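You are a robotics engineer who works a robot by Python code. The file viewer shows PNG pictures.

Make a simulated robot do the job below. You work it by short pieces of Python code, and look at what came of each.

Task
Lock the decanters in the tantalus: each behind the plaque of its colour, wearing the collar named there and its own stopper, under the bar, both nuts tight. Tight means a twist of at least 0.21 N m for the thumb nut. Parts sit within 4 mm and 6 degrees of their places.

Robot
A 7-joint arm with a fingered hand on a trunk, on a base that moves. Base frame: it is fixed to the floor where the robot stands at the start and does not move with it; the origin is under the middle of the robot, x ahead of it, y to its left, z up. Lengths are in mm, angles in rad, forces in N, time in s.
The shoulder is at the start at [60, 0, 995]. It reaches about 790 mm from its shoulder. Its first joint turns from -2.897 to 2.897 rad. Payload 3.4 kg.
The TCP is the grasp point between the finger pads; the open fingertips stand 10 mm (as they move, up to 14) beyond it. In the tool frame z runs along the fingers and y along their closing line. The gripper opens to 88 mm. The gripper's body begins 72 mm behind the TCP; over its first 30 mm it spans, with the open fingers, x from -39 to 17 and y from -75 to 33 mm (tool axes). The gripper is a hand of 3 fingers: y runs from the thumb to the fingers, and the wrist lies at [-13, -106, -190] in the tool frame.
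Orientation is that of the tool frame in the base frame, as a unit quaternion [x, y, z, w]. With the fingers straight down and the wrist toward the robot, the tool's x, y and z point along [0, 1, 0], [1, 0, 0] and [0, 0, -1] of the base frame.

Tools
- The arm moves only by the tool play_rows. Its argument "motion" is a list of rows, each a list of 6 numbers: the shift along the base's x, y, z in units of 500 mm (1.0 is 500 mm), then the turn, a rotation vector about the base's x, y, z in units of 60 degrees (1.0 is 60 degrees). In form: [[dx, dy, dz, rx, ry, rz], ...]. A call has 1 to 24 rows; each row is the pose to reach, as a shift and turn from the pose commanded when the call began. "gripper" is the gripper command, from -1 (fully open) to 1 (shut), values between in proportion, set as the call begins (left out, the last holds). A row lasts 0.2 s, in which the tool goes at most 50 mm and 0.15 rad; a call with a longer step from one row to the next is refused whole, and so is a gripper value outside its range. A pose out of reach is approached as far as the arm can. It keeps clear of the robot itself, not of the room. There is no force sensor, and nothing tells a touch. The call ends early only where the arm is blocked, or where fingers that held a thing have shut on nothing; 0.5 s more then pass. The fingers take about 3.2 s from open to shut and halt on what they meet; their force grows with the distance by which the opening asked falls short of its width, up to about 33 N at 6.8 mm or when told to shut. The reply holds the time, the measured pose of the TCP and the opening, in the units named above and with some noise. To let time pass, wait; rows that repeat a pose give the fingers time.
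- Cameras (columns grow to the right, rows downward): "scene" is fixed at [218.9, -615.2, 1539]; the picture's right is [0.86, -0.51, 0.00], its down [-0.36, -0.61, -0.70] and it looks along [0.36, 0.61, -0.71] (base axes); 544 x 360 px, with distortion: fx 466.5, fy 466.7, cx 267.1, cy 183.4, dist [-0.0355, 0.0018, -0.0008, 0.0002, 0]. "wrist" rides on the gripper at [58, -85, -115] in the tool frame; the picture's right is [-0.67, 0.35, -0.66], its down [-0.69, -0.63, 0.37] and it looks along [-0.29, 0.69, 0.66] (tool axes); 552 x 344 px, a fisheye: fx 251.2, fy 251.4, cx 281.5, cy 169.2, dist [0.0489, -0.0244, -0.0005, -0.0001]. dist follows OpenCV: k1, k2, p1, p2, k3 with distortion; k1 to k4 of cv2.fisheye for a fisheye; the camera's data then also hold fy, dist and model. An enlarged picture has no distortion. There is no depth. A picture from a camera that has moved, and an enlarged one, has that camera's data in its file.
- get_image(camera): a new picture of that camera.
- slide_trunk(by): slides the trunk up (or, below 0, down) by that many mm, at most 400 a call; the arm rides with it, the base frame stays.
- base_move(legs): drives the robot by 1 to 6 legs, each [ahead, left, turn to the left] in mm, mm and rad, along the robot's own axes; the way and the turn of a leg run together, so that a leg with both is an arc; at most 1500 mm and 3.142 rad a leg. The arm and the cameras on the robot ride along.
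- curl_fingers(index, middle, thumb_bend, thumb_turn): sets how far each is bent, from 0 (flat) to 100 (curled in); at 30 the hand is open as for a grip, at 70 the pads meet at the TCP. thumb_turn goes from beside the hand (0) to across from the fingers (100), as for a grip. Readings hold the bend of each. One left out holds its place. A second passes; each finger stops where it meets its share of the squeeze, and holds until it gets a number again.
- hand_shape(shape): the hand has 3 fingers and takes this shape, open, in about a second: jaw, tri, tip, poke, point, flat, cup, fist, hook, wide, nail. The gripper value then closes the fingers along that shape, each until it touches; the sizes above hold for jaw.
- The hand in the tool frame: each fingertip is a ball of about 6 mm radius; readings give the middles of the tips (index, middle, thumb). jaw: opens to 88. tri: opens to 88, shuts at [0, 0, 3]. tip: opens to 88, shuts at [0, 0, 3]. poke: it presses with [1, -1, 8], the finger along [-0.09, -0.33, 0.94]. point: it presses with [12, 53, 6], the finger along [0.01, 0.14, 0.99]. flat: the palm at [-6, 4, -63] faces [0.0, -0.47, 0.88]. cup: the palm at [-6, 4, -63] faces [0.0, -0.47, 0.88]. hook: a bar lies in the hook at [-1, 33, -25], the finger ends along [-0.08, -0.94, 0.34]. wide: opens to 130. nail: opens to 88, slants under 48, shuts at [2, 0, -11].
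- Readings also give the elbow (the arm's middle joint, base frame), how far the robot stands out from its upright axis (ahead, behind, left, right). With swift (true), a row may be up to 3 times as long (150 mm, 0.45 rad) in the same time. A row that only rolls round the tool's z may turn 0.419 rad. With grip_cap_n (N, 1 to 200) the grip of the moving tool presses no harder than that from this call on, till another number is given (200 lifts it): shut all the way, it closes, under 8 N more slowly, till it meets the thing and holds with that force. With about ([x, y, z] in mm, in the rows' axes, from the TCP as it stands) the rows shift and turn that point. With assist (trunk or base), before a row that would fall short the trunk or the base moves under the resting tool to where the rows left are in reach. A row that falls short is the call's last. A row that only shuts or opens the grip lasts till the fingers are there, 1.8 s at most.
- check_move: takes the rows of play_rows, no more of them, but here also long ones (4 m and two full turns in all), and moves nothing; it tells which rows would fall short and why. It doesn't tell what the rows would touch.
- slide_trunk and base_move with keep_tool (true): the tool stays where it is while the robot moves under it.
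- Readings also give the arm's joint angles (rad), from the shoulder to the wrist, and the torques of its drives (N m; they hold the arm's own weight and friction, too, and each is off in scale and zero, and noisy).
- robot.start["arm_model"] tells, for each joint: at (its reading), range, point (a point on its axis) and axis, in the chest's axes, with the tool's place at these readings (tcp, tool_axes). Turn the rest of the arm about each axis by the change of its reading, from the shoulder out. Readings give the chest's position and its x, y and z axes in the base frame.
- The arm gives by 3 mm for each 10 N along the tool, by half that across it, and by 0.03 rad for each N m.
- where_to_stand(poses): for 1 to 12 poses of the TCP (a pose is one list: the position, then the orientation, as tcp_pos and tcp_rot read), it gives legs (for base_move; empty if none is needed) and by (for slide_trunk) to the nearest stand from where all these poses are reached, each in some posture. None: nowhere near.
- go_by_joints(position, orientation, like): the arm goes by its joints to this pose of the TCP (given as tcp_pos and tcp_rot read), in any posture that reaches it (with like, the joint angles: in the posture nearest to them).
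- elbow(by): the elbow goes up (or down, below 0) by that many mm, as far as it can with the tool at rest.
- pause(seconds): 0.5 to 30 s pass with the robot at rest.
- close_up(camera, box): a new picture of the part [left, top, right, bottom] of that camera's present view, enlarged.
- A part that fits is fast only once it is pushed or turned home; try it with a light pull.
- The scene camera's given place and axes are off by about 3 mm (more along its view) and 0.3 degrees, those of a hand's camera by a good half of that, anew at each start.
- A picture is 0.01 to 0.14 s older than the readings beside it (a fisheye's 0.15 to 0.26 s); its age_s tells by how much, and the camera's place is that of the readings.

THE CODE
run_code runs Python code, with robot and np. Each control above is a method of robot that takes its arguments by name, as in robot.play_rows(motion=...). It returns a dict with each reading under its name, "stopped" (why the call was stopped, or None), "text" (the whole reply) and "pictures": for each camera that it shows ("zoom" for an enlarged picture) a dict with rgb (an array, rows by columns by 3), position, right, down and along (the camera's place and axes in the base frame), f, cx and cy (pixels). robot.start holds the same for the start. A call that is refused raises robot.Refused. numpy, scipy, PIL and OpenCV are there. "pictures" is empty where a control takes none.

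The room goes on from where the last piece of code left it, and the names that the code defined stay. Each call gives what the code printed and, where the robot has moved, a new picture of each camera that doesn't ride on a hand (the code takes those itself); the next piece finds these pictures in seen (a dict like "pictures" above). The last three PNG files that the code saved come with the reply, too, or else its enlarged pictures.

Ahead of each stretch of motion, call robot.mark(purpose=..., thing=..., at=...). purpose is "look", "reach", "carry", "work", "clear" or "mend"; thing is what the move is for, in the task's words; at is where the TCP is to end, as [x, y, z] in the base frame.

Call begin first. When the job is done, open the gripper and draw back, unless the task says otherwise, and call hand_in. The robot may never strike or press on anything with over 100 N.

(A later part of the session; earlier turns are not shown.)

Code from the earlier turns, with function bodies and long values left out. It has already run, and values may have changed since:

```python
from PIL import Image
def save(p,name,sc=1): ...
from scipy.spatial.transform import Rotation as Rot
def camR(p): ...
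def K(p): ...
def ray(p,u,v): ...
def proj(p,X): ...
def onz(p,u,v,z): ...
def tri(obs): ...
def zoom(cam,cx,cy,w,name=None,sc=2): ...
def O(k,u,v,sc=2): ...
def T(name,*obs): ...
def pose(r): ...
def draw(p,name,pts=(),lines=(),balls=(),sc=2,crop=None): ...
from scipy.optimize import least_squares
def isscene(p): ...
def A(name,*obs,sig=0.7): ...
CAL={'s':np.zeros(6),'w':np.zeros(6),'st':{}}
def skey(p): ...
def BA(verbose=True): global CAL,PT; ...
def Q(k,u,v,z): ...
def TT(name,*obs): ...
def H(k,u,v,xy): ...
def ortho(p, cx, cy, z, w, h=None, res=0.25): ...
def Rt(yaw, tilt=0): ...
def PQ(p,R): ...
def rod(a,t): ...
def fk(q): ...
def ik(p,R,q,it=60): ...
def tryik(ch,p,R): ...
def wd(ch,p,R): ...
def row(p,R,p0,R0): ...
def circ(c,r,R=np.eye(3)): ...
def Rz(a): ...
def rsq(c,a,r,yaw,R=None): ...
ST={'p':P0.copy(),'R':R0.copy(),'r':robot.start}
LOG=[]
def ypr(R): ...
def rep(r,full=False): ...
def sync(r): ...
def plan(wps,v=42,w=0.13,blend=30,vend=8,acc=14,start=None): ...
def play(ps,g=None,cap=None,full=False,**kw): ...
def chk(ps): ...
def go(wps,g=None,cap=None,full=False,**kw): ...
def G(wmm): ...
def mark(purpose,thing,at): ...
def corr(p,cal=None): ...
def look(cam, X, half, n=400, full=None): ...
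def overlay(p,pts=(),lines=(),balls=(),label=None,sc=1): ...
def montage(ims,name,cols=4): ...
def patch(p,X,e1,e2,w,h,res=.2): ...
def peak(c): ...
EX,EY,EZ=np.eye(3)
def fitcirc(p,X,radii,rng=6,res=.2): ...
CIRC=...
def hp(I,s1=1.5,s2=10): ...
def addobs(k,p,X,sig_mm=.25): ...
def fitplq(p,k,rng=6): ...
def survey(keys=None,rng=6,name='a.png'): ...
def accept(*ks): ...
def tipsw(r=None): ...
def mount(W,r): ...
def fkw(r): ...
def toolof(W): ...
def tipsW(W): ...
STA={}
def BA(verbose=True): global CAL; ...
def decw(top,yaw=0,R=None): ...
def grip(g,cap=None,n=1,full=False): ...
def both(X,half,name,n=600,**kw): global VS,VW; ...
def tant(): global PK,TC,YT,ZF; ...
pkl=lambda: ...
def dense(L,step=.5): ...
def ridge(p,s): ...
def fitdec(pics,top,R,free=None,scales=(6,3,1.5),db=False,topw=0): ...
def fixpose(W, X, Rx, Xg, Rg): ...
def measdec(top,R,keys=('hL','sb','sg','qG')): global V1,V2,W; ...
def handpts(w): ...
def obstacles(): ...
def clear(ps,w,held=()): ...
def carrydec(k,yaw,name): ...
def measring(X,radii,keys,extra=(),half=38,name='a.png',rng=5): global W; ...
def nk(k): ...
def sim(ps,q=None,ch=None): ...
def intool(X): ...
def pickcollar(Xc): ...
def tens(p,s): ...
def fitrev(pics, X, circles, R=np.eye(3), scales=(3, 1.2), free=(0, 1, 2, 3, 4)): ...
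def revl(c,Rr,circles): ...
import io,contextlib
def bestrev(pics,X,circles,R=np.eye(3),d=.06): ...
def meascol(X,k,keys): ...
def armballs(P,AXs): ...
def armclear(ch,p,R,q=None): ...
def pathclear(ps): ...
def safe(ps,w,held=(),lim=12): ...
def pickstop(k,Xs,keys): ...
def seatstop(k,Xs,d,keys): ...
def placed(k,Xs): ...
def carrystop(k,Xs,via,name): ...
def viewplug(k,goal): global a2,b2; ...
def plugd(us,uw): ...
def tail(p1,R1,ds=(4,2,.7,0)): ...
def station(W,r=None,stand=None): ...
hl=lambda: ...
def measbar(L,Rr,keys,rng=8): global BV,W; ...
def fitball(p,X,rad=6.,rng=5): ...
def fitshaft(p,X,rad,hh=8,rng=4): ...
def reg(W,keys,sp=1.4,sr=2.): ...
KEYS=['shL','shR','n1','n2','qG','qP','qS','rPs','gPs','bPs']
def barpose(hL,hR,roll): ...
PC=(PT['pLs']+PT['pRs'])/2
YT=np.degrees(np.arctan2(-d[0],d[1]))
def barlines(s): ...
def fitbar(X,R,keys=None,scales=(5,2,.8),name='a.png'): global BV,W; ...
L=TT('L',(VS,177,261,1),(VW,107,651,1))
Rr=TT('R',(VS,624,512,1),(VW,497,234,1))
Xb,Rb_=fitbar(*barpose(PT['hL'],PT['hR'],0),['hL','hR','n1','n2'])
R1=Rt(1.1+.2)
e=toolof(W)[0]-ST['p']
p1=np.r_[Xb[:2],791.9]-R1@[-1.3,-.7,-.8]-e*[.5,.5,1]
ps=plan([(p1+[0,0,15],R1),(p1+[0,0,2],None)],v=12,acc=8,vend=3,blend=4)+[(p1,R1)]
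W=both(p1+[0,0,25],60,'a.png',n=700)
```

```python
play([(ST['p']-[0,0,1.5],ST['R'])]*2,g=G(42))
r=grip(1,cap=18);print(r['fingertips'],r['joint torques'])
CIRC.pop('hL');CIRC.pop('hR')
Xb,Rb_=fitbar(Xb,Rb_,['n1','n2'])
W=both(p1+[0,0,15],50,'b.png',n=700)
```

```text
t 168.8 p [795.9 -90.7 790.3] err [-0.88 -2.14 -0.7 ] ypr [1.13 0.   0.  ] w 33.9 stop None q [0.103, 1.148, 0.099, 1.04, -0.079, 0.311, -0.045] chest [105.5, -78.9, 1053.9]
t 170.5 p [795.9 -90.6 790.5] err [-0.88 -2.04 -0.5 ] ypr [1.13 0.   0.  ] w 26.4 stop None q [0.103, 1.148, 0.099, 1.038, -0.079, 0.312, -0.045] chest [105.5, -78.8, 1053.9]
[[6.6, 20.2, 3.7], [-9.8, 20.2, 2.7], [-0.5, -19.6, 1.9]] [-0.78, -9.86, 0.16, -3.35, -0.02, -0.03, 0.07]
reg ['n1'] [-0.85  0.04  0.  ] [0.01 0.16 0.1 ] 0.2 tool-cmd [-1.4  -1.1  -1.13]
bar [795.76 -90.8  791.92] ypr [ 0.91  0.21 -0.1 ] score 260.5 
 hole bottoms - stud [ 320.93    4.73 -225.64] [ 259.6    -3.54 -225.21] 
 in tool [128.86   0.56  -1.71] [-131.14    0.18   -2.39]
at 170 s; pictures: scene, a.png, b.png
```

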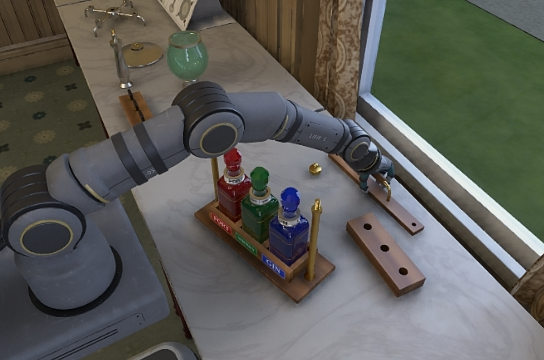

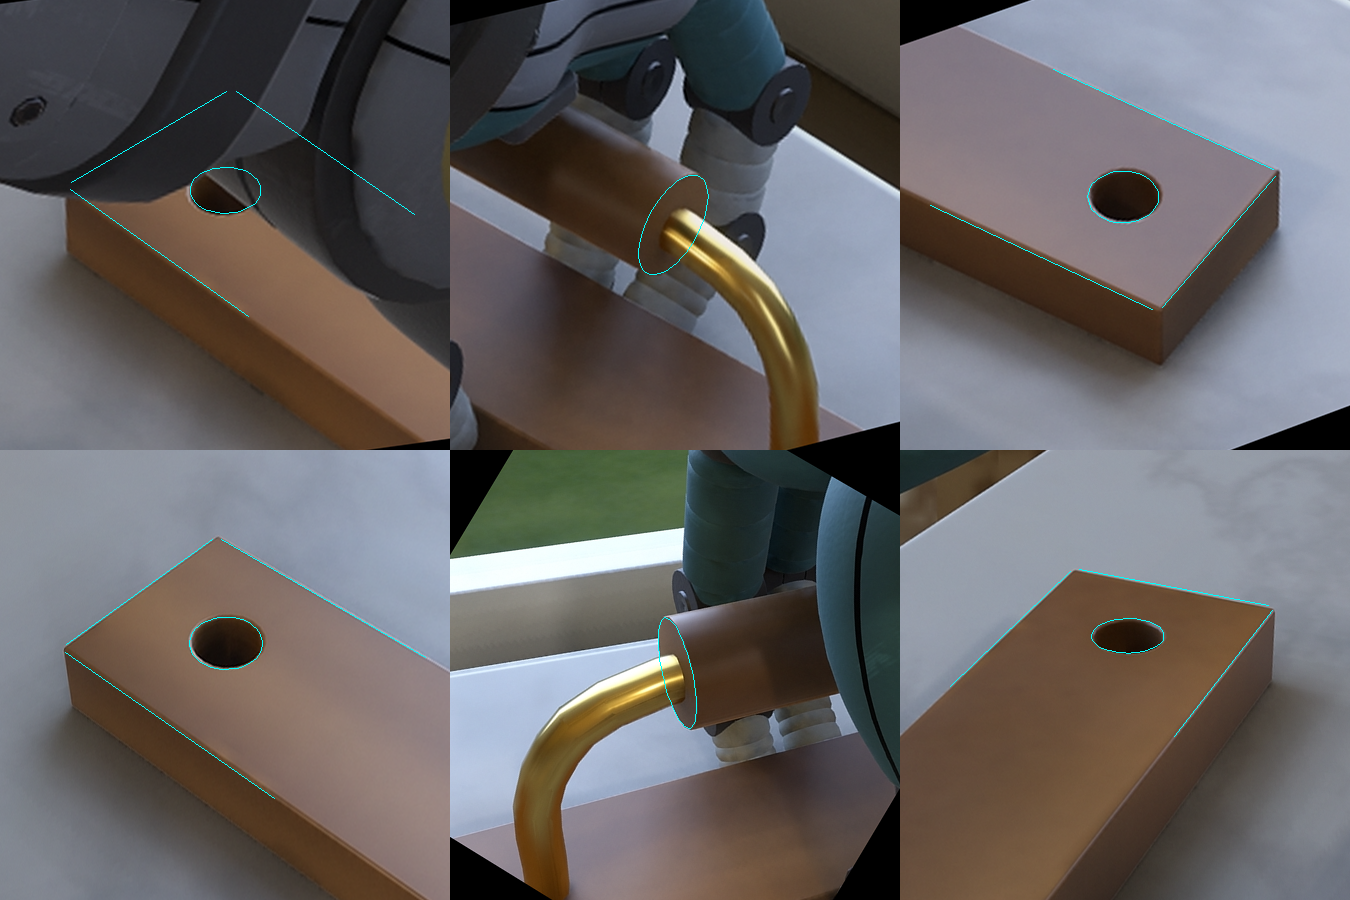

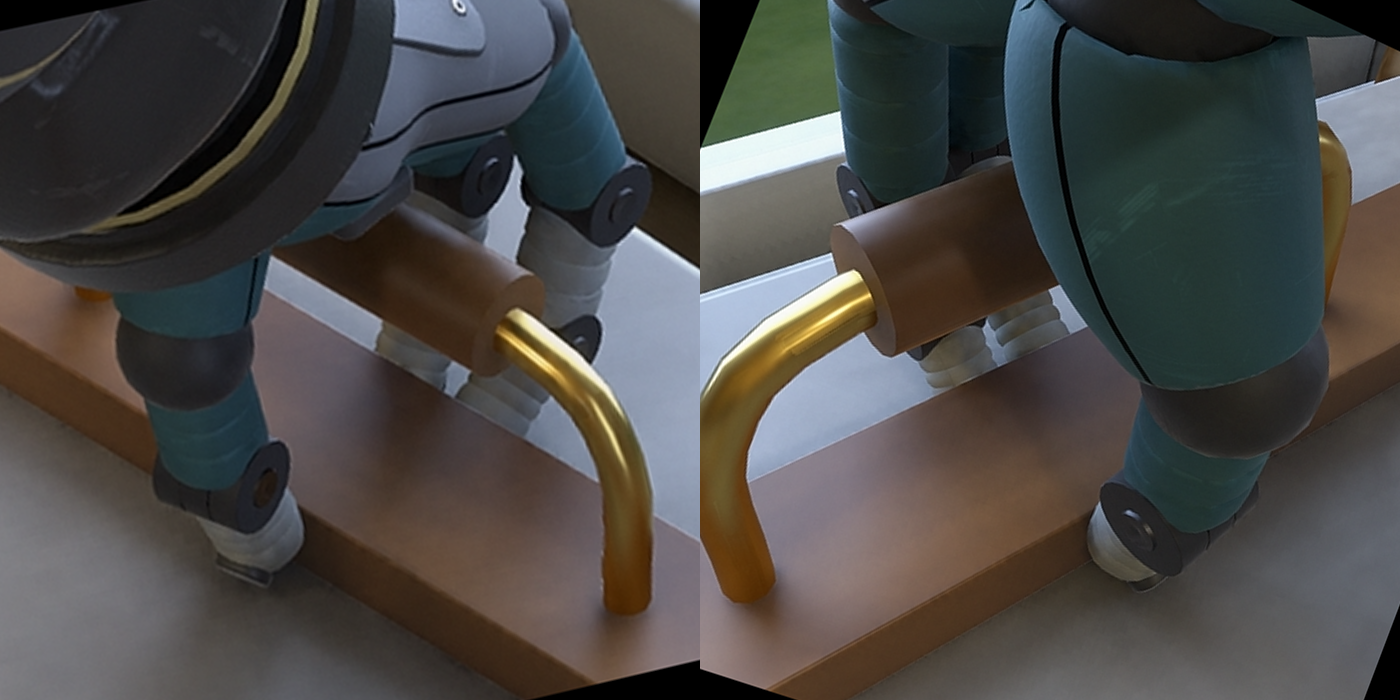

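```python
tC=intool(Xb); R1=Rt(YT+.1); gC=PC+[0,0,21+12+8]; p1=gC-R1@tC+[.7,0,1.5]; p0=ST['p']
ps=plan([(p0+[-5,0,110],None),([670,-90,1055],Rt(8)),(p1+[0,0,30],R1),(p1+[0,0,5],None)],blend=[60,70,22],v=32,acc=8,vend=5)+tail(p1,R1,(2,.5,0))
safe(ps,27,[[s*x,y,4,6] for s in (-1,1) for x in (115,130,145) for y in (-10,0,10)],lim=6)
mark('carry','bar',p1-[0,0,29]); play(ps)
Xb,Rb_=fitbar(gC,Rz(YT),KEYS,scales=(10,5,2,.8));Xb,Rb_=fitbar(Xb,Rb_);print(ST['r']['fingertips'])
```

```text
22 every row is in reach {'postL': (10, 21), 'postR': (10, 21), 'table': 2} arm [135.  93.]
t 175.9 p [ 504.8  -92.  1023.9] err [-0.71 -1.6  -0.9 ] ypr [14.38  0.41 -0.03] w 26.0 stop None q [0.403, -0.328, 0.164, 2.325, 0.583, 0.637, -0.869] chest [105.8, -78.3, 1055.6]
reg ['shL', 'shL', 'shR', 'shR', 'n1', 'n2', 'rPs'] [-0.7   0.52 -1.42] [-0.92  0.59  0.16] 1.2 tool-cmd [-1.65 -0.72 -2.21]
bar [ 509.12  -90.16 1024.42] ypr [13.32  0.98 -0.01] score 94.1 
 hole bottoms - stud [6.26 1.85 7.06] [0.69 0.54 7.09] 
 in tool [129.6    7.79  -1.79] [-130.36    2.87   -1.92]
bar [ 509.12  -90.1  1024.36] ypr [13.32  0.54 -0.03] score 91.4 
 hole bottoms - stud [6.35 1.94 6.95] [0.78 0.63 7.08] 
 in tool [129.66   7.82  -1.68] [-130.29    2.88   -1.91]
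[[4.4, 18.7, 1.8], [-8.8, 20.0, 3.0], [2.3, -18.9, 2.4]]
at 176 s; pictures: scene, a.png
```

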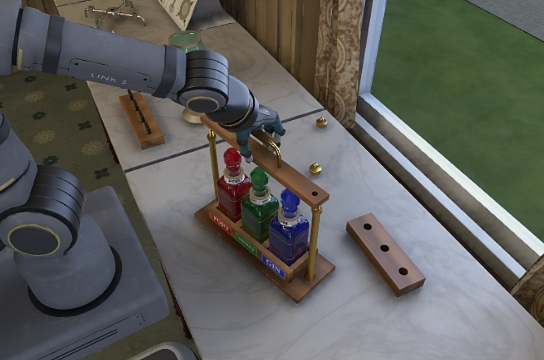

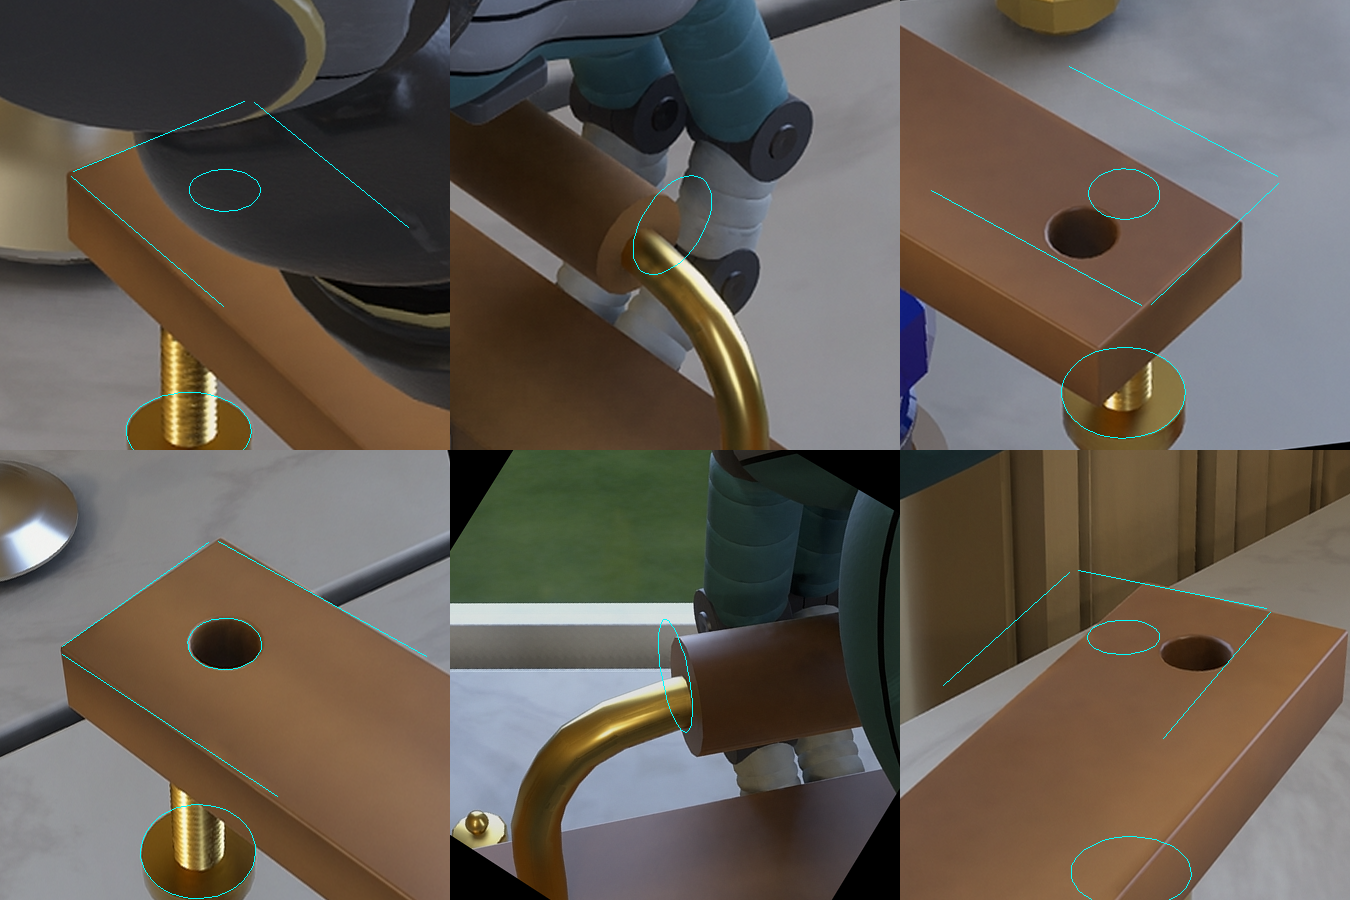

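```python
Rr=TT('R',(BV[2],181,232,1),(BV[3],296,203,1));L=Xb+Rb_@[0,130,0]
Xb,Rb_=fitbar(*barpose(L,Rr,0),KEYS);Xb,Rb_=fitbar(Xb,Rb_)
```

```text
R [ 528.91 -219.06 1024.75] [0.5, 0.5]
reg ['shL', 'shL', 'shR', 'shR', 'n1', 'n2', 'rPs'] [-0.71  0.51 -1.42] [-0.92  0.58  0.19] 1.2 tool-cmd [-1.65 -0.72 -2.21]
bar [ 504.1   -91.25 1024.52] ypr [11.1  -0.31 -0.05] score 222.2 
 hole bottoms - stud [6.43 1.88 7.06] [-9.   -1.56  7.29] 
 in tool [129.6    7.71  -1.79] [-129.96   -7.31   -2.08]
bar [ 504.14  -91.26 1024.53] ypr [11.11 -0.4  -0.04] score 220.1 
 hole bottoms - stud [6.45 1.88 7.11] [-8.92 -1.56  7.26] 
 in tool [129.59   7.7   -1.84] [-129.98   -7.25   -2.05]
at 176 s; pictures: a.png
```

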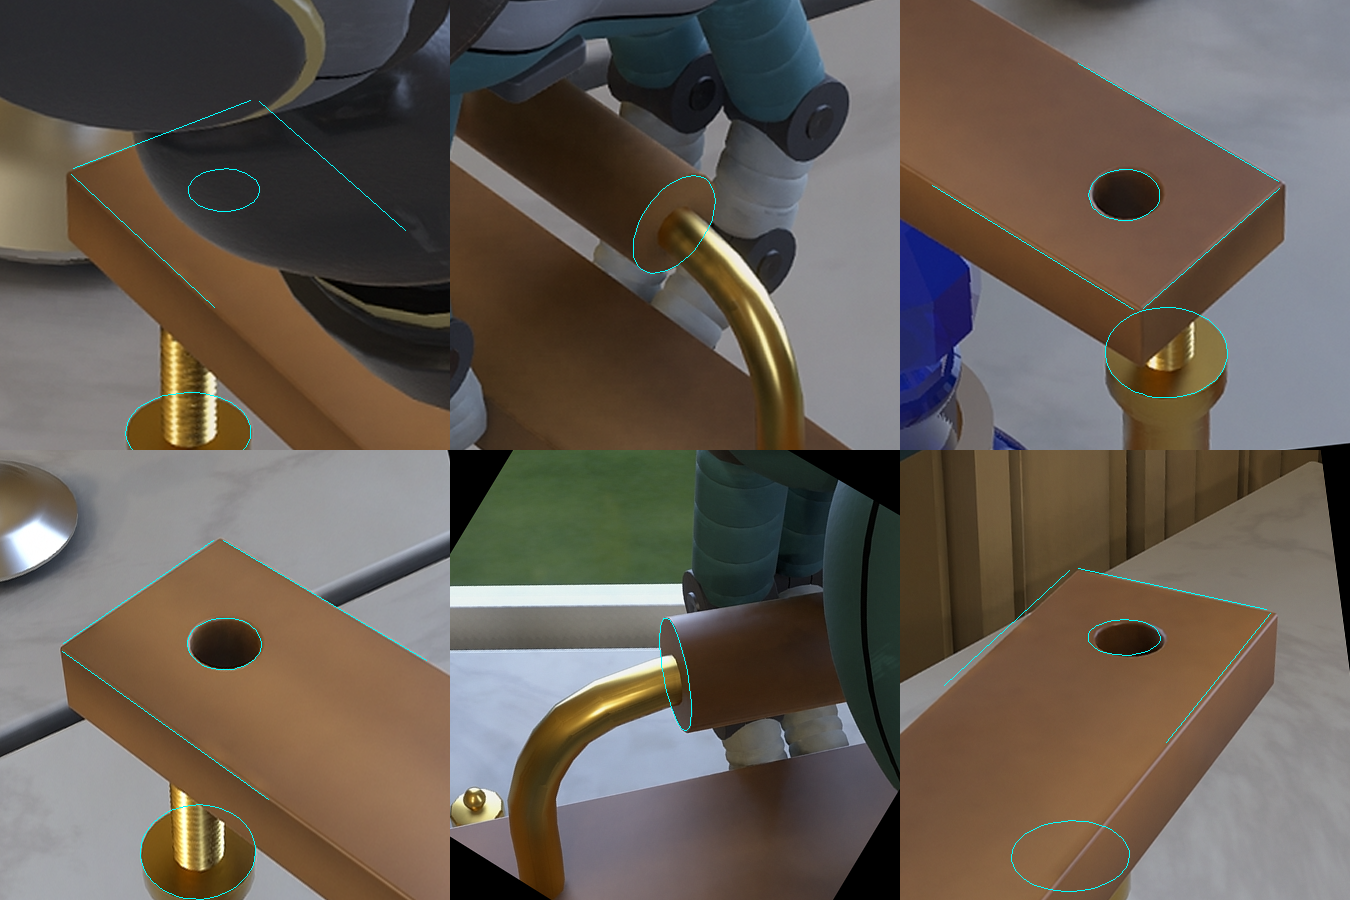

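```python
def bargoal(zl,zr):
    sl=np.arcsin((zl-zr)/260); Rg=Rz(YT)@rod(EX,sl); return PC+[0,0,21+(zl+zr)/2]+12*Rg[:,2],Rg
def flat(R):
    a=Rot.from_matrix(R).as_euler('ZYX'); return Rot.from_euler('ZYX',[a[0],0,a[2]]).as_matrix()
def barstep(zl,zr,n=2,extra=(0,0,0)):
    global Xb,Rb_
    Xg,Rg=bargoal(zl,zr); p1,R1=fixpose(W,Xb,flat(Rb_),Xg,Rg); p1=p1+extra; p0,R0_=ST['p'],ST['R']; rv=Rot.from_matrix(R1@R0_.T).as_rotvec()
    play([(p0+(p1-p0)*f,Rot.from_rotvec(rv*f).as_matrix()@R0_) for f in np.sin(np.linspace(0,np.pi/2,n+1)[1:])])
    Xb,Rb_=fitbar(Xg,Rg,KEYS,scales=(10,5,2,.8));print(ST['r']['fingertips'],ST['r']['joint torques'])
barstep(6.5,2.5,4,extra=(-.5,-.3,-.5))
```

```text
t 177.0 p [ 505.5  -92.2 1019.8] err [-0.85 -1.18 -1.81] ypr [17.82  0.34  0.46] w 26.0 stop None q [0.377, -0.295, 0.122, 2.311, 0.627, 0.658, -0.97] chest [105.9, -78.3, 1055.6]
reg ['shL', 'shL', 'shR', 'shR', 'n1', 'n2', 'qP'] [-0.43  1.64 -0.14] [-2.52  1.04 -6.37] 5.6 tool-cmd [-0.82  0.37 -1.82]
bar [ 504.91  -93.34 1018.19] ypr [16.33 -1.69  2.45] score 114.0 
 hole bottoms - stud [-4.28 -2.58  6.43] [ 3.59 -0.08 -4.71] 
 in tool [127.52   1.14  -2.71] [-132.29   -3.93    5.9 ]
[[4.4, 18.7, 1.8], [-8.8, 20.0, 3.0], [1.5, -19.1, 2.0]] [-0.4, -2.68, -0.71, -4.86, 0.36, -0.11, 0.04]
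at 177 s; pictures: scene, a.png
```

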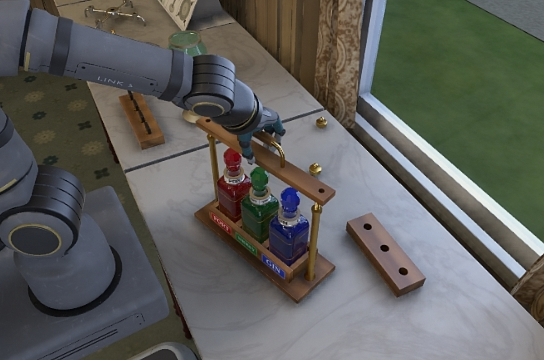

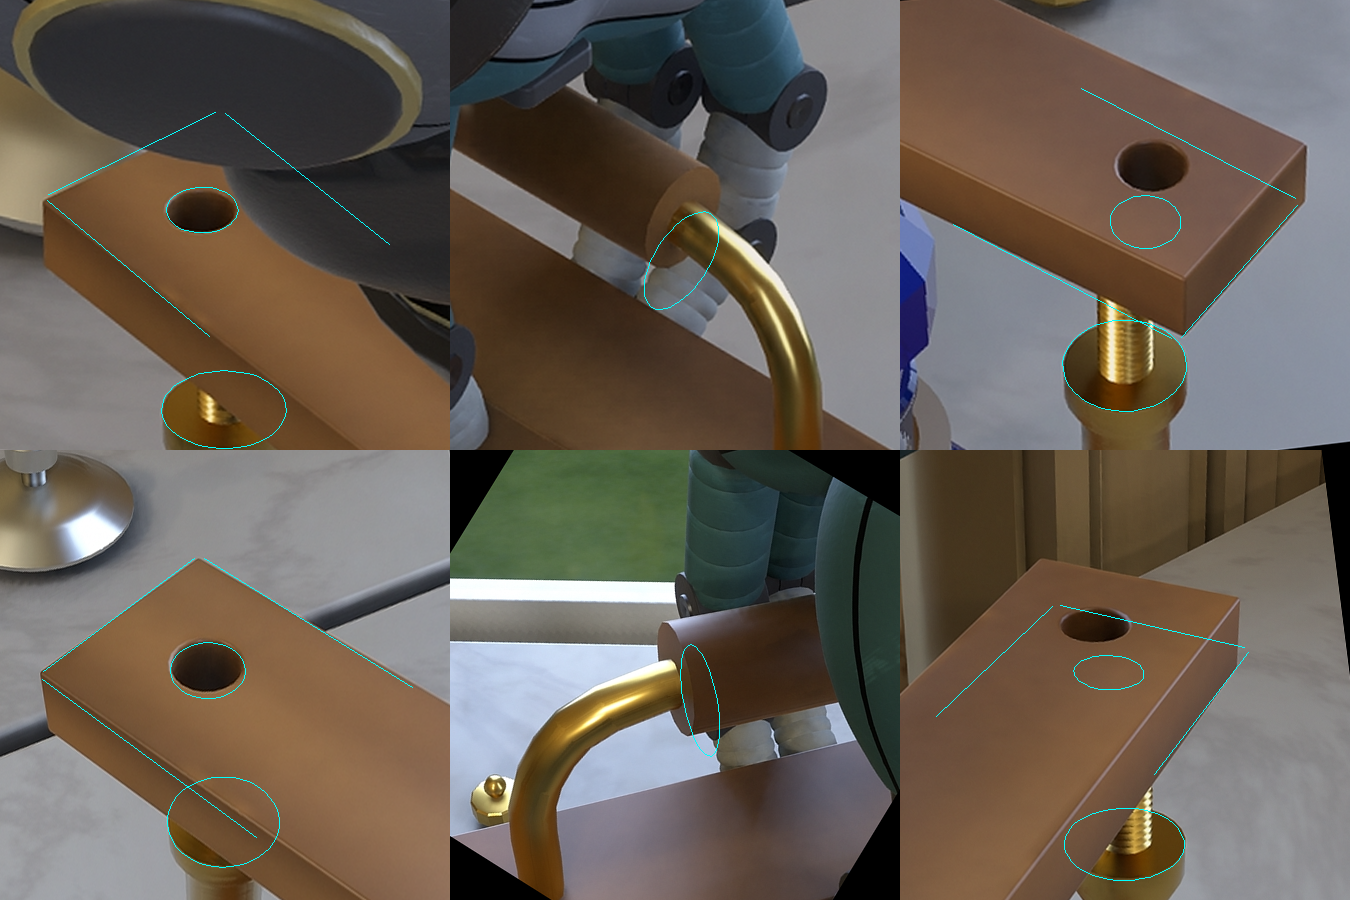

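```python
def findbar(Xg,Rg,rng=13):
    global W
    W=robot.get_image(camera='wrist')['pictures']['wrist']; station(W); CAL['st'][skey(W)]=STA[skey(W)][0]; reg(W,KEYS,sr=3)
    ob=[]
    for s in (1,-1):
        c=Xg+Rg@[0,s*130,0]
        for cam in ('scene','wrist'):
            p=look(cam,c,30,400,W if cam=='wrist' else None);Y,sc=fitcirc(p,c,[5.05],rng)
            if sc>2.2: ob.append((s,cam)+ray(corr(p),*proj(corr(p),Y)[0]))
    model=lambda x:(Xg+x[:3],Rg@Rot.from_rotvec([x[3]/130,0,x[4]/130]).as_matrix())
    def res(x):
        c,R=model(x);return np.concatenate([np.cross(c+R@[0,s*130,0]-o,d) for s,cam,o,d in ob]+[x*.02])
    o=least_squares(res,np.zeros(5));print('holes',[(a[0],a[1]) for a in ob],np.linalg.norm(o.fun[:-5].reshape(-1,3),axis=1))
    return fitbar(*model(o.x),scales=(2.5,.8))
Xb,Rb_=findbar(*bargoal(6.5,2.5))
```

```text
reg ['shL', 'shL', 'shR', 'shR', 'n1', 'n2', 'qP'] [-0.49  1.75 -0.25] [-2.66  0.8  -6.64] 4.0 tool-cmd [-0.86  0.43 -1.9 ]
holes [(1, 'scene'), (1, 'wrist'), (-1, 'scene'), (-1, 'wrist')] [0.38 0.4  0.69 0.68]
bar [ 506.55  -91.38 1021.49] ypr [16.74 -0.32  0.4 ] score 235.4 
 hole bottoms - stud [-3.57 -1.24  5.05] [5.85 1.49 3.24] 
 in tool [128.93   2.51  -1.44] [-131.05   -0.99   -2.12]
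at 177 s; pictures: a.png
```

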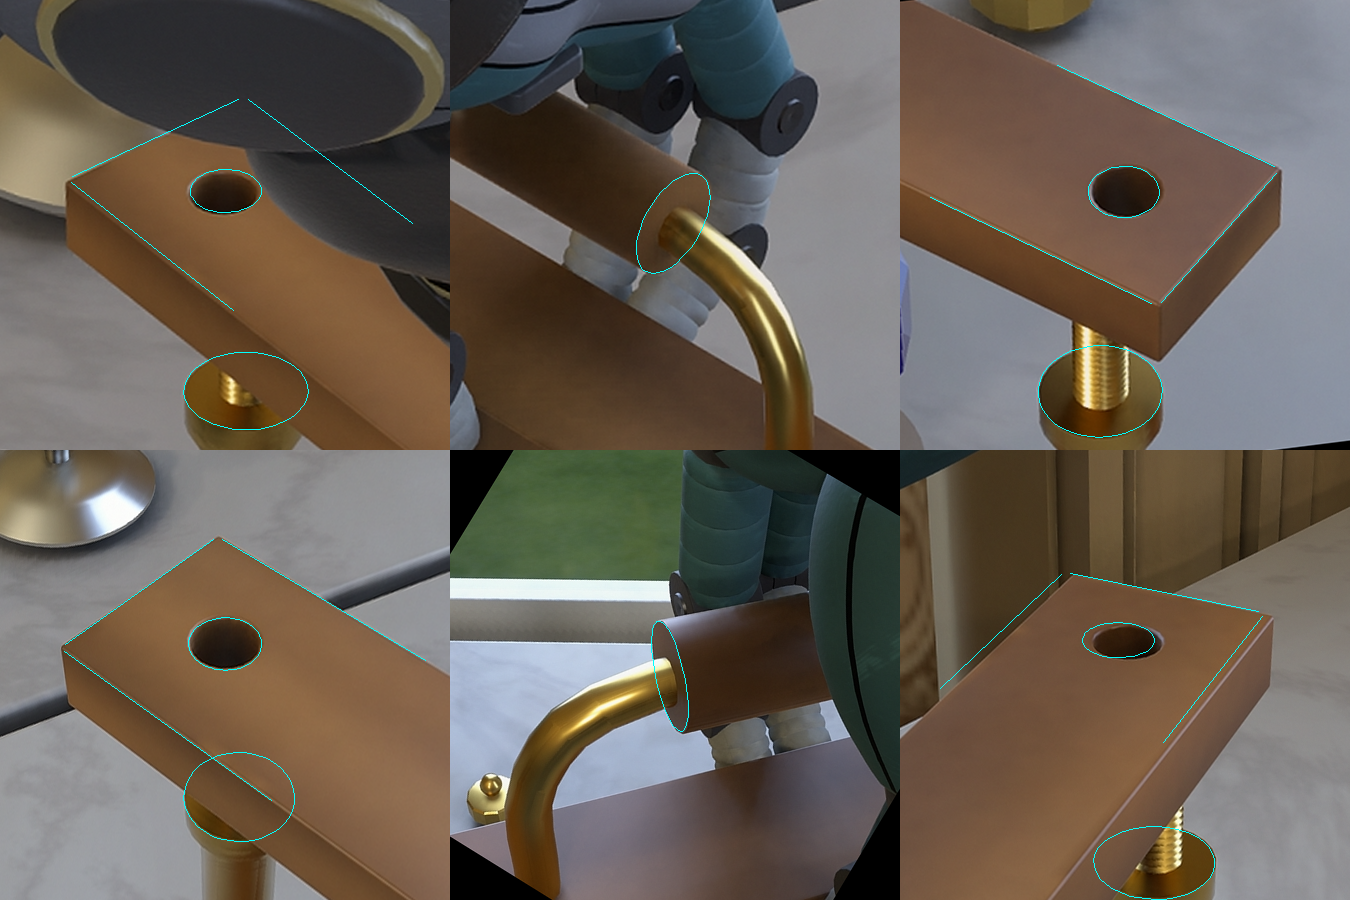

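```python
r=robot.pause(seconds=1); rep(r); print(r['fingertips'],r['bend'])
Xb,Rb_=findbar(Xb,flat(Rb_))
```

```text
t 178.0 p [ 505.5  -92.2 1020. ] err [-0.85 -1.18 -1.61] ypr [17.82  0.31  0.62] w 26.0 stop None q [0.377, -0.295, 0.122, 2.311, 0.627, 0.658, -0.97] chest [105.8, -78.3, 1055.6]
[[4.4, 18.7, 1.8], [-8.8, 20.0, 3.0], [1.5, -19.1, 2.0]] [58.0, 58.0, 58.0, 100.0]
reg ['shL', 'shL', 'shR', 'shR', 'n1', 'n2', 'qG', 'qP', 'qS', 'bPs'] [-0.26  1.17 -0.48] [-2.38  0.45  0.68] 3.3 tool-cmd [-0.4   0.61 -1.94]
holes [(1, 'scene'), (1, 'wrist'), (-1, 'scene'), (-1, 'wrist')] [0.1  0.12 0.14 0.14]
bar [ 506.36  -91.45 1021.52] ypr [16.88  0.04  0.39] score 285.7 
 hole bottoms - stud [-4.14 -1.42  5.07] [5.89 1.49 3.29] 
 in tool [128.88   2.42  -1.47] [-131.07   -2.29   -2.25]
at 178 s; pictures: scene, a.png
```

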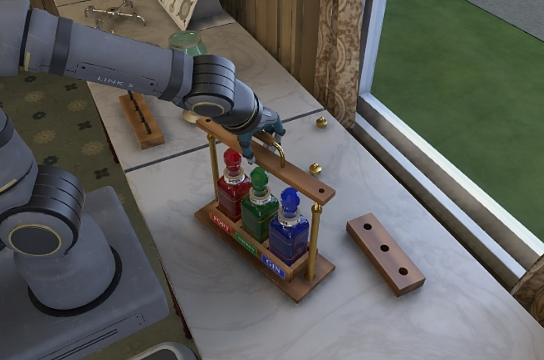

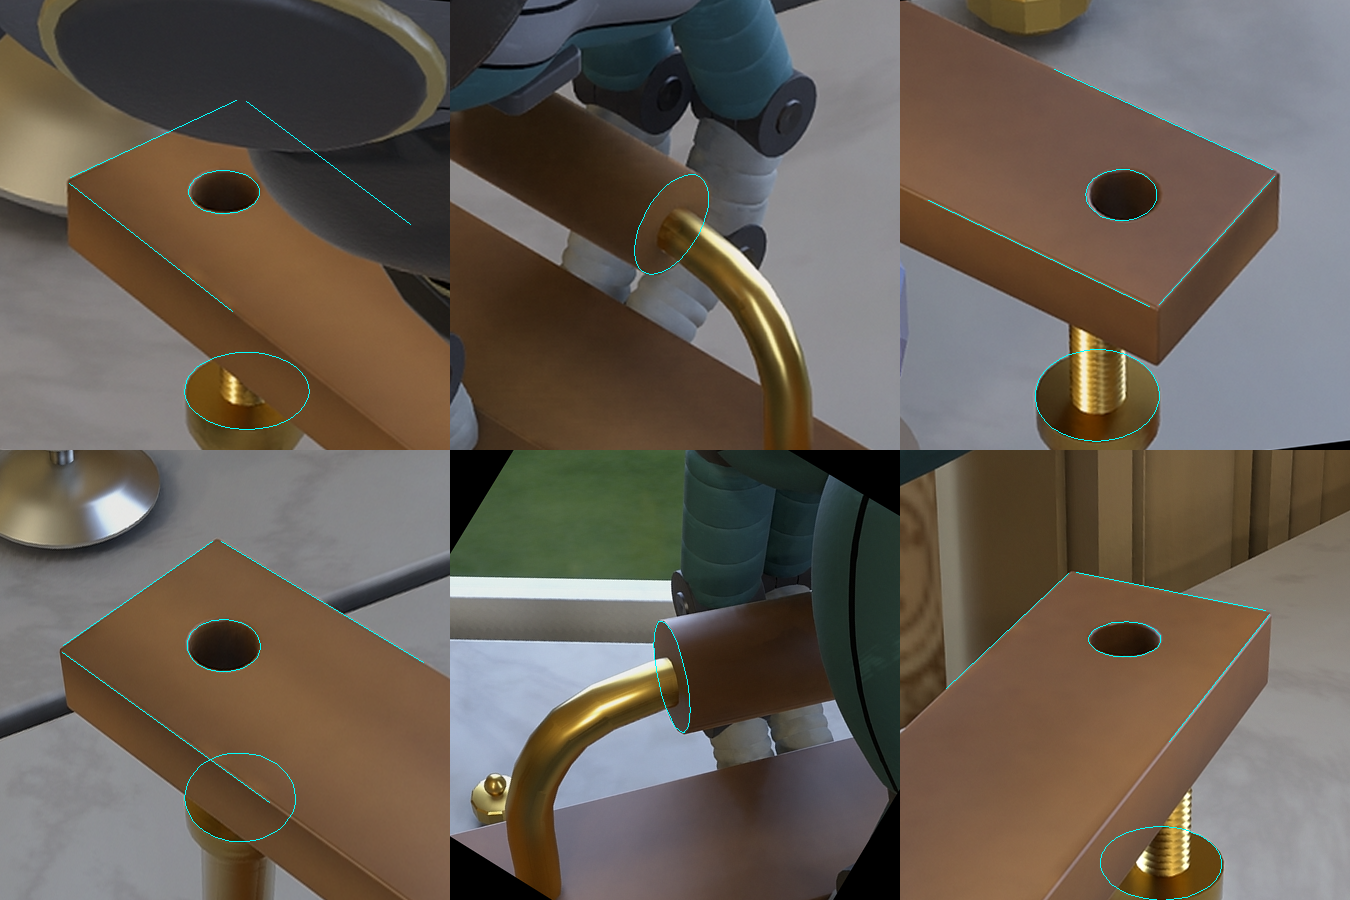

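```python
def barstep(zl,zr,fs=(.5,.9,1),extra=(0,0,0),gain=1.):
    global Xb,Rb_
    Xg,Rg=bargoal(zl,zr); p1,R1=fixpose(W,Xb,flat(Rb_),Xg,Rg); p1=p1+extra; p0,R0_=ST['p'],ST['R']; rv=Rot.from_matrix(R1@R0_.T).as_rotvec()*gain
    play([(p0+(p1-p0)*f,Rot.from_rotvec(rv*f).as_matrix()@R0_) for f in fs])
    Xb,Rb_=findbar(Xg,Rg);print(ST['r']['fingertips'],ST['r']['joint torques'])
barstep(5,1.8,(.15,.45,.75,.93,.99,1))
```

```text
t 179.2 p [ 503.9  -91.6 1019.1] err [-1.62 -0.5  -1.74] ypr [16.01  0.16  1.17] w 25.9 stop None q [0.382, -0.305, 0.127, 2.325, 0.627, 0.646, -0.939] chest [105.8, -78.3, 1055.6]
reg ['shL', 'shL', 'shR', 'shR', 'n1', 'n2', 'qG', 'qP', 'qS'] [ 0.46  0.97 -0.12] [-0.79  0.95  2.36] 2.2 tool-cmd [-1.24  0.67 -1.92]
holes [(1, 'scene'), (1, 'wrist'), (-1, 'scene'), (-1, 'wrist')] [0.54 0.64 0.18 0.13]
bar [ 504.72  -92.43 1020.97] ypr [15.16 -0.37  1.31] score 218.1 
 hole bottoms - stud [-2.   -1.14  6.61] [ 0.54 -0.32  0.66] 
 in tool [127.99   1.69  -2.28] [-131.98   -1.96   -1.92]
[[5.1, 19.2, 3.2], [-8.8, 20.0, 3.0], [0.2, -19.1, 2.3]] [-0.12, -2.61, -0.6, -4.63, 0.29, -0.17, 0.06]
at 179 s; pictures: scene, a.png
```

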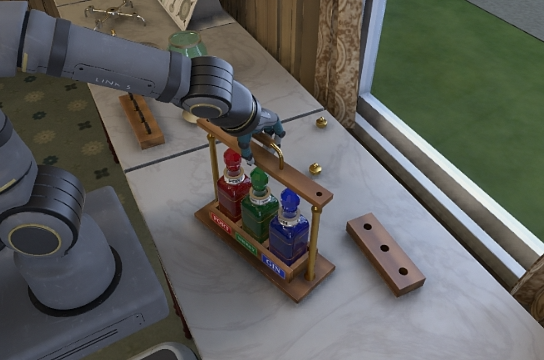

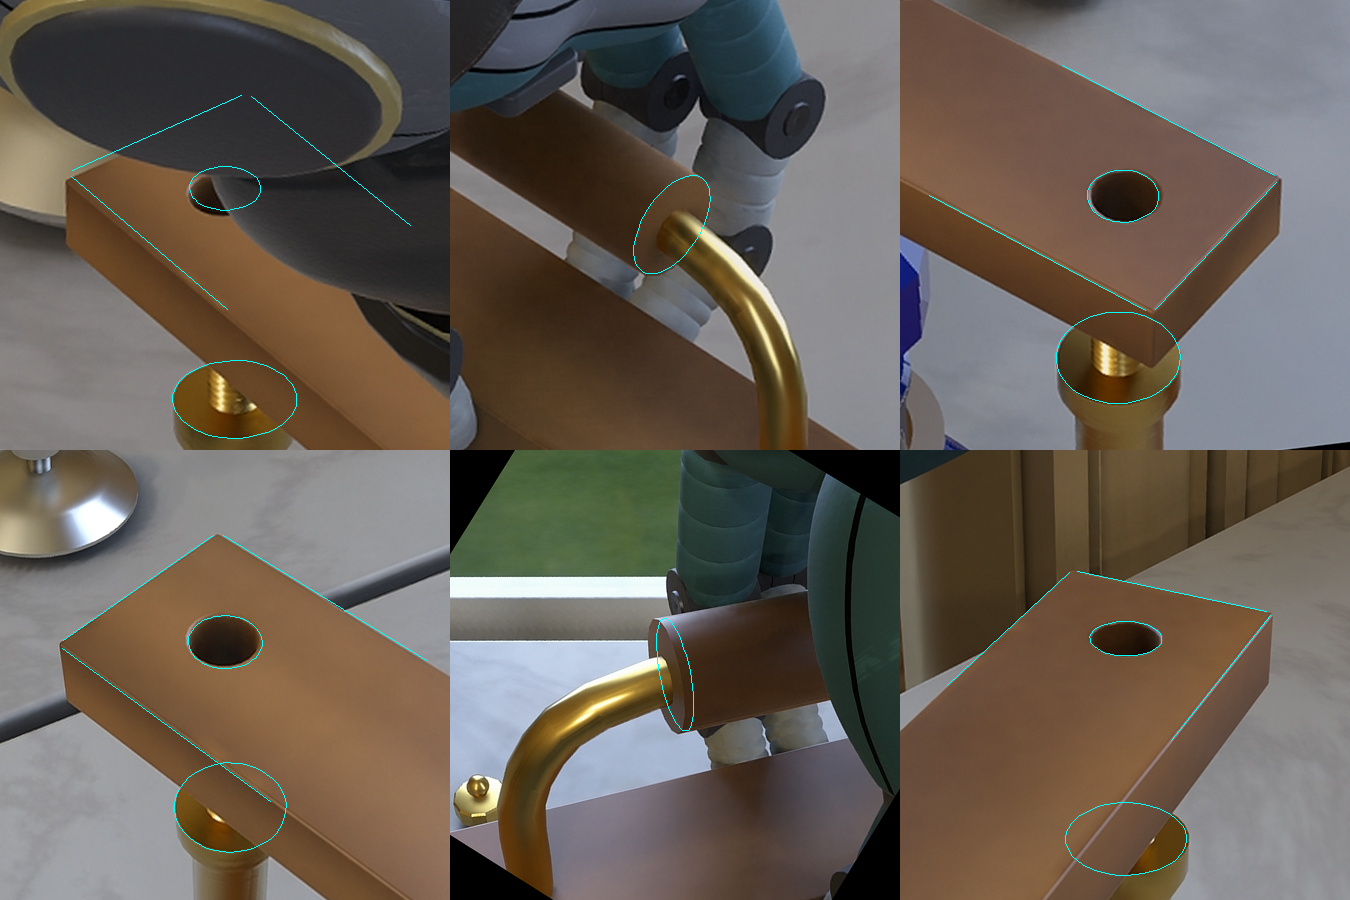

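```python
def refit(X,R):
    out=[]
    for dv,a in (([0,0,0],0),([0,.8,-.4],0),([0,-.8,.4],0),([0,.8,-.6],-.004),([0,0,0],.004)):
        with contextlib.redirect_stdout(io.StringIO()) as s: c=fitbar(X+R@dv,R@rod(EX,a),scales=(1.6,.8),name='t.png')
        out.append((float(s.getvalue().split('score')[1].split()[0]),c,s.getvalue(),Image.open('t.png').copy()))
    print([o[0] for o in out]);b=max(out,key=lambda o:o[0]);print(b[2],end='');b[3].save('a.png');os.remove('t.png');return b[1]
import os
Xb,Rb_=refit(Xb,Rb_)
```

```text
[219.4, 209.1, 219.0, 207.4, 221.2]
bar [ 504.71  -92.37 1020.97] ypr [15.17 -0.39  1.31] score 221.2 
 hole bottoms - stud [-2.02 -1.09  6.61] [ 0.56 -0.26  0.64] 
 in tool [128.05   1.68  -2.28] [-131.93   -1.94   -1.9 ]
at 179 s; pictures: a.png
```

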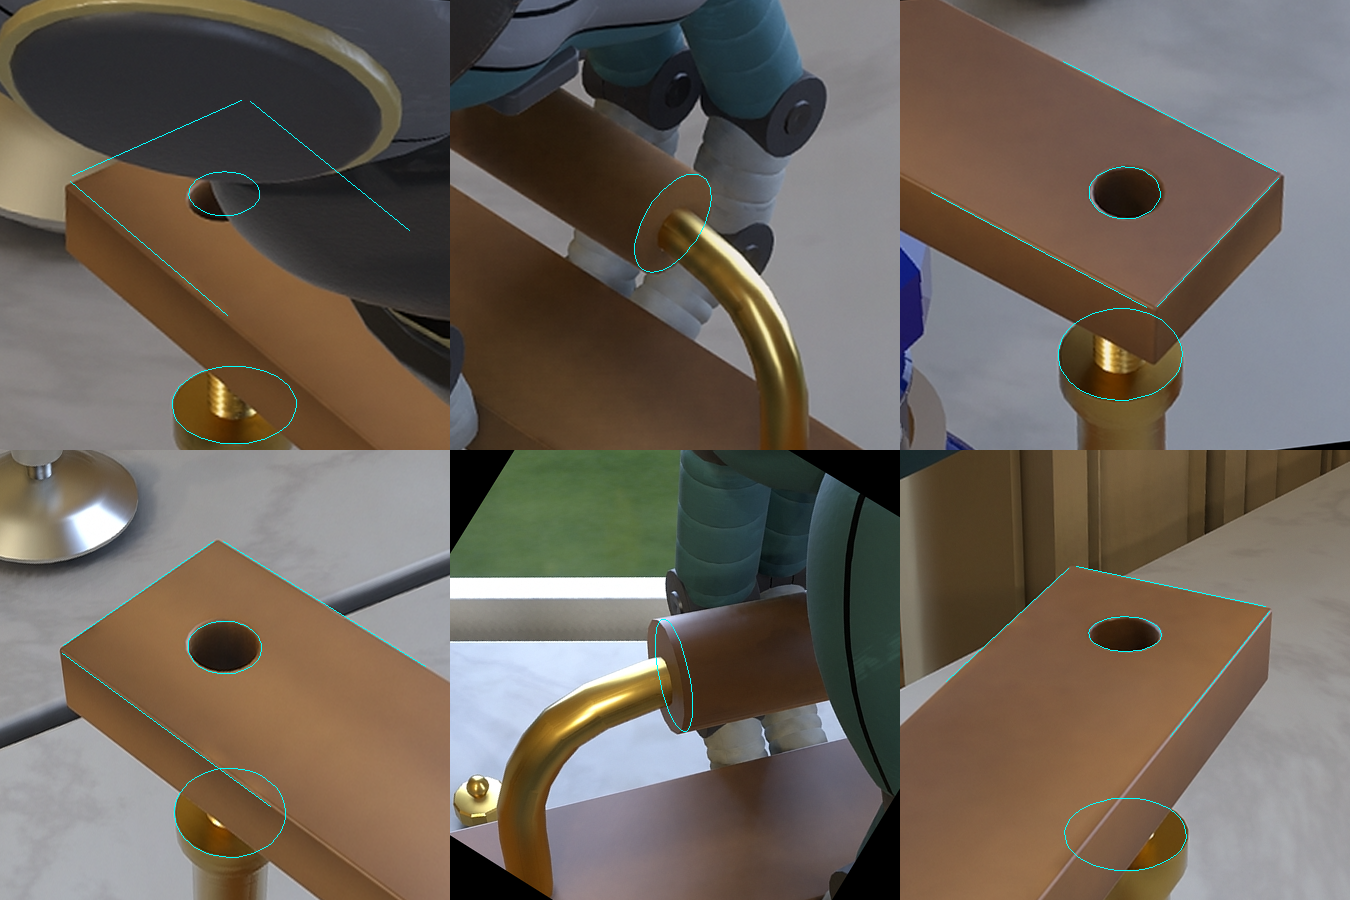

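```python
def nudge(d,yaw=0,slope=0,about=None,fs=(.3,.7,.95,1)):
    global Xb,Rb_
    D=Rz(yaw)@rod(Rz(YT)@EX,np.radians(slope)); c=Xb if about is None else about
    Xg,Rg=c+D@(Xb-c)+np.array(d),D@Rb_; p1,R1=fixpose(W,Xb,Rb_,Xg,Rg); p0,R0_=ST['p'],ST['R']; rv=Rot.from_matrix(D).as_rotvec()
    play([(p0+(p1-p0)*f,Rot.from_rotvec(rv*f).as_matrix()@R0_) for f in fs])
    Xb,Rb_=findbar(Xg,flat(Rg),8);print(ST['r']['fingertips'],ST['r']['joint torques'])
nudge([-.3,0,-3.5])
```

```text
t 180.2 p [ 507.4  -91.4 1016. ] err [ 2.18 -0.3  -1.34] ypr [16.01  0.16  1.17] w 25.0 stop None q [0.379, -0.298, 0.126, 2.33, 0.632, 0.635, -0.946] chest [105.8, -78.3, 1055.6]
reg ['shL', 'shR', 'shR', 'n1', 'n2'] [-1.32  1.06  0.08] [ 0.3   0.48 -0.2 ] 1.1 tool-cmd [-0.38  0.97 -1.49]
holes [] []
bar [ 505.16  -91.74 1017.25] ypr [15.36  0.2   0.27] score 55.7 
 hole bottoms - stud [-2.04 -0.77  0.53] [ 1.34  0.21 -0.71] 
 in tool [128.37   1.27   0.89] [-131.57   -1.54   -3.76]
[[5.9, 19.2, 3.0], [-10.4, 21.2, 3.1], [-0.8, -19.1, 2.1]] [-0.22, -2.51, -0.77, -4.86, 0.29, -0.17, 0.06]
at 180 s; pictures: scene, a.png
```

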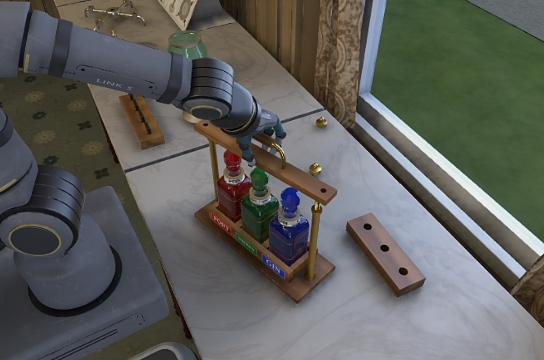

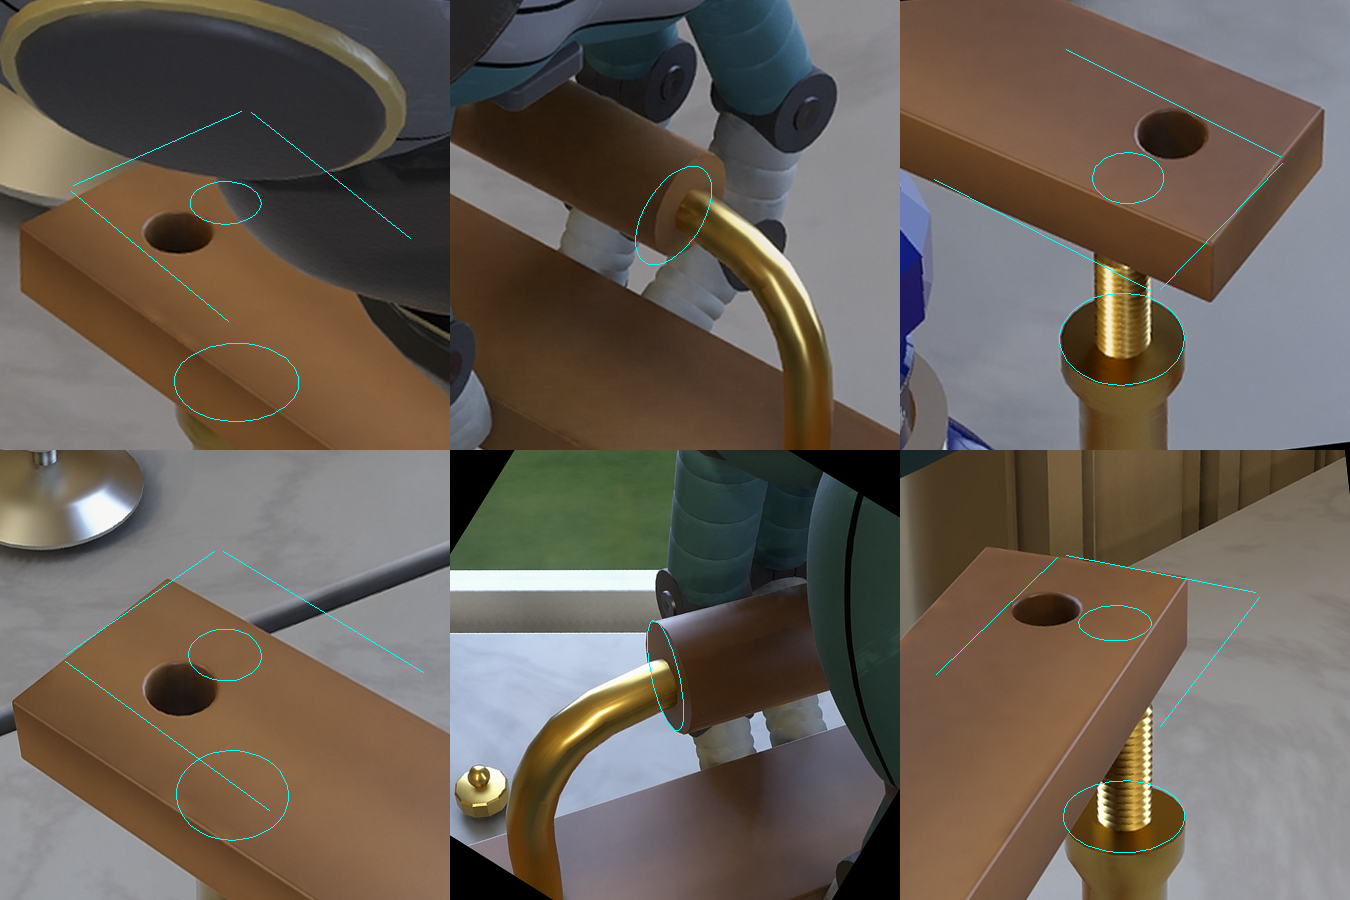

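```python
Xb,Rb_=findbar(Xb,Rz(19),12);print(ST['r']['text'])
for r in LOG[-9:]: print(r['time'],r['fingertips'],r['bend'],r['width'])
W=both(ST['p']+[0,0,5],35,'b.png',n=650);reg(W,KEYS)
```

```text
reg ['shL', 'shR', 'shR', 'n1', 'n2'] [-1.32  1.07  0.09] [ 0.28  0.48 -0.19] 1.1 tool-cmd [-0.38  0.97 -1.47]
holes [(1, 'scene'), (1, 'wrist'), (-1, 'scene'), (-1, 'wrist')] [0.46 0.6  0.18 0.08]
bar [ 506.01  -91.7  1017.16] ypr [19.54  0.64  0.19] score 237.3 
 hole bottoms - stud [-10.32  -3.63   0.24] [11.15  3.04 -0.61] 
 in tool [127.93  -7.39   1.19] [-131.52    8.76   -3.85]
time: 180.2
tcp_pos: [507.4, -91.4, 1016.0]
tcp_rot: [0.602, 0.799, 0.005, -0.009]
width: 25.0
shape: jaw
bend: [58.0, 57.0, 60.0, 100.0]
fingertips: [[5.9, 19.2, 3.0], [-10.4, 21.2, 3.1], [-0.8, -19.1, 2.1]]
joint angles: [0.379, -0.298, 0.126, 2.33, 0.632, 0.635, -0.946]
joint torques: [-0.22, -2.51, -0.77, -4.86, 0.29, -0.17, 0.06]
elbow: [125.4, -55.8, 1313.7]
joints allow a turn about the tool's z of: [3.665, -2.793]
trunk travel left (down, up): [-528.0, 62.0]
robot x, y, heading: [107.3, -76.8, 0.004]
stands out: [454.0, 259.0, 277.0, 277.0]
chest position: [105.8, -78.3, 1055.6]
chest axes: [[1.0, 0.0, 0.0006], [0.0, 1.0, -0.0005], [-0.0006, 0.0005, 1.0]]
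166.3 [[4.8, 33.3, 3.4], [-9.0, 32.6, 2.7], [0.0, -33.1, 1.8]] [46.0, 46.0, 48.0, 100.0] 51.8
167.9 [[4.8, 33.3, 3.4], [-9.0, 32.6, 2.7], [-0.2, -34.1, 1.5]] [46.0, 46.0, 47.0, 100.0] 52.1
168.8 [[5.2, 21.7, 3.1], [-9.0, 24.4, 2.2], [-0.4, -17.7, 1.3]] [55.0, 54.0, 57.0, 100.0] 33.9
170.5 [[6.6, 20.2, 3.7], [-9.8, 20.2, 2.7], [-0.5, -19.6, 1.9]] [58.0, 57.0, 58.0, 100.0] 26.4
175.9 [[4.4, 18.7, 1.8], [-8.8, 20.0, 3.0], [2.3, -18.9, 2.4]] [58.0, 58.0, 58.0, 100.0] 26.0
177.0 [[4.4, 18.7, 1.8], [-8.8, 20.0, 3.0], [1.5, -19.1, 2.0]] [58.0, 58.0, 58.0, 100.0] 26.0
178.0 [[4.4, 18.7, 1.8], [-8.8, 20.0, 3.0], [1.5, -19.1, 2.0]] [58.0, 58.0, 58.0, 100.0] 26.0
179.2 [[5.1, 19.2, 3.2], [-8.8, 20.0, 3.0], [0.2, -19.1, 2.3]] [58.0, 58.0, 58.0, 100.0] 25.9
180.2 [[5.9, 19.2, 3.0], [-10.4, 21.2, 3.1], [-0.8, -19.1, 2.1]] [58.0, 57.0, 60.0, 100.0] 25.0
reg ['shL', 'shR', 'shR', 'n1', 'n2', 'qG', 'qP', 'qS'] [-1.44  0.92  0.7 ] [-0.45  0.96  0.45] 2.6 tool-cmd [-0.53  0.8  -0.89]
at 180 s; pictures: a.png, b.png
```

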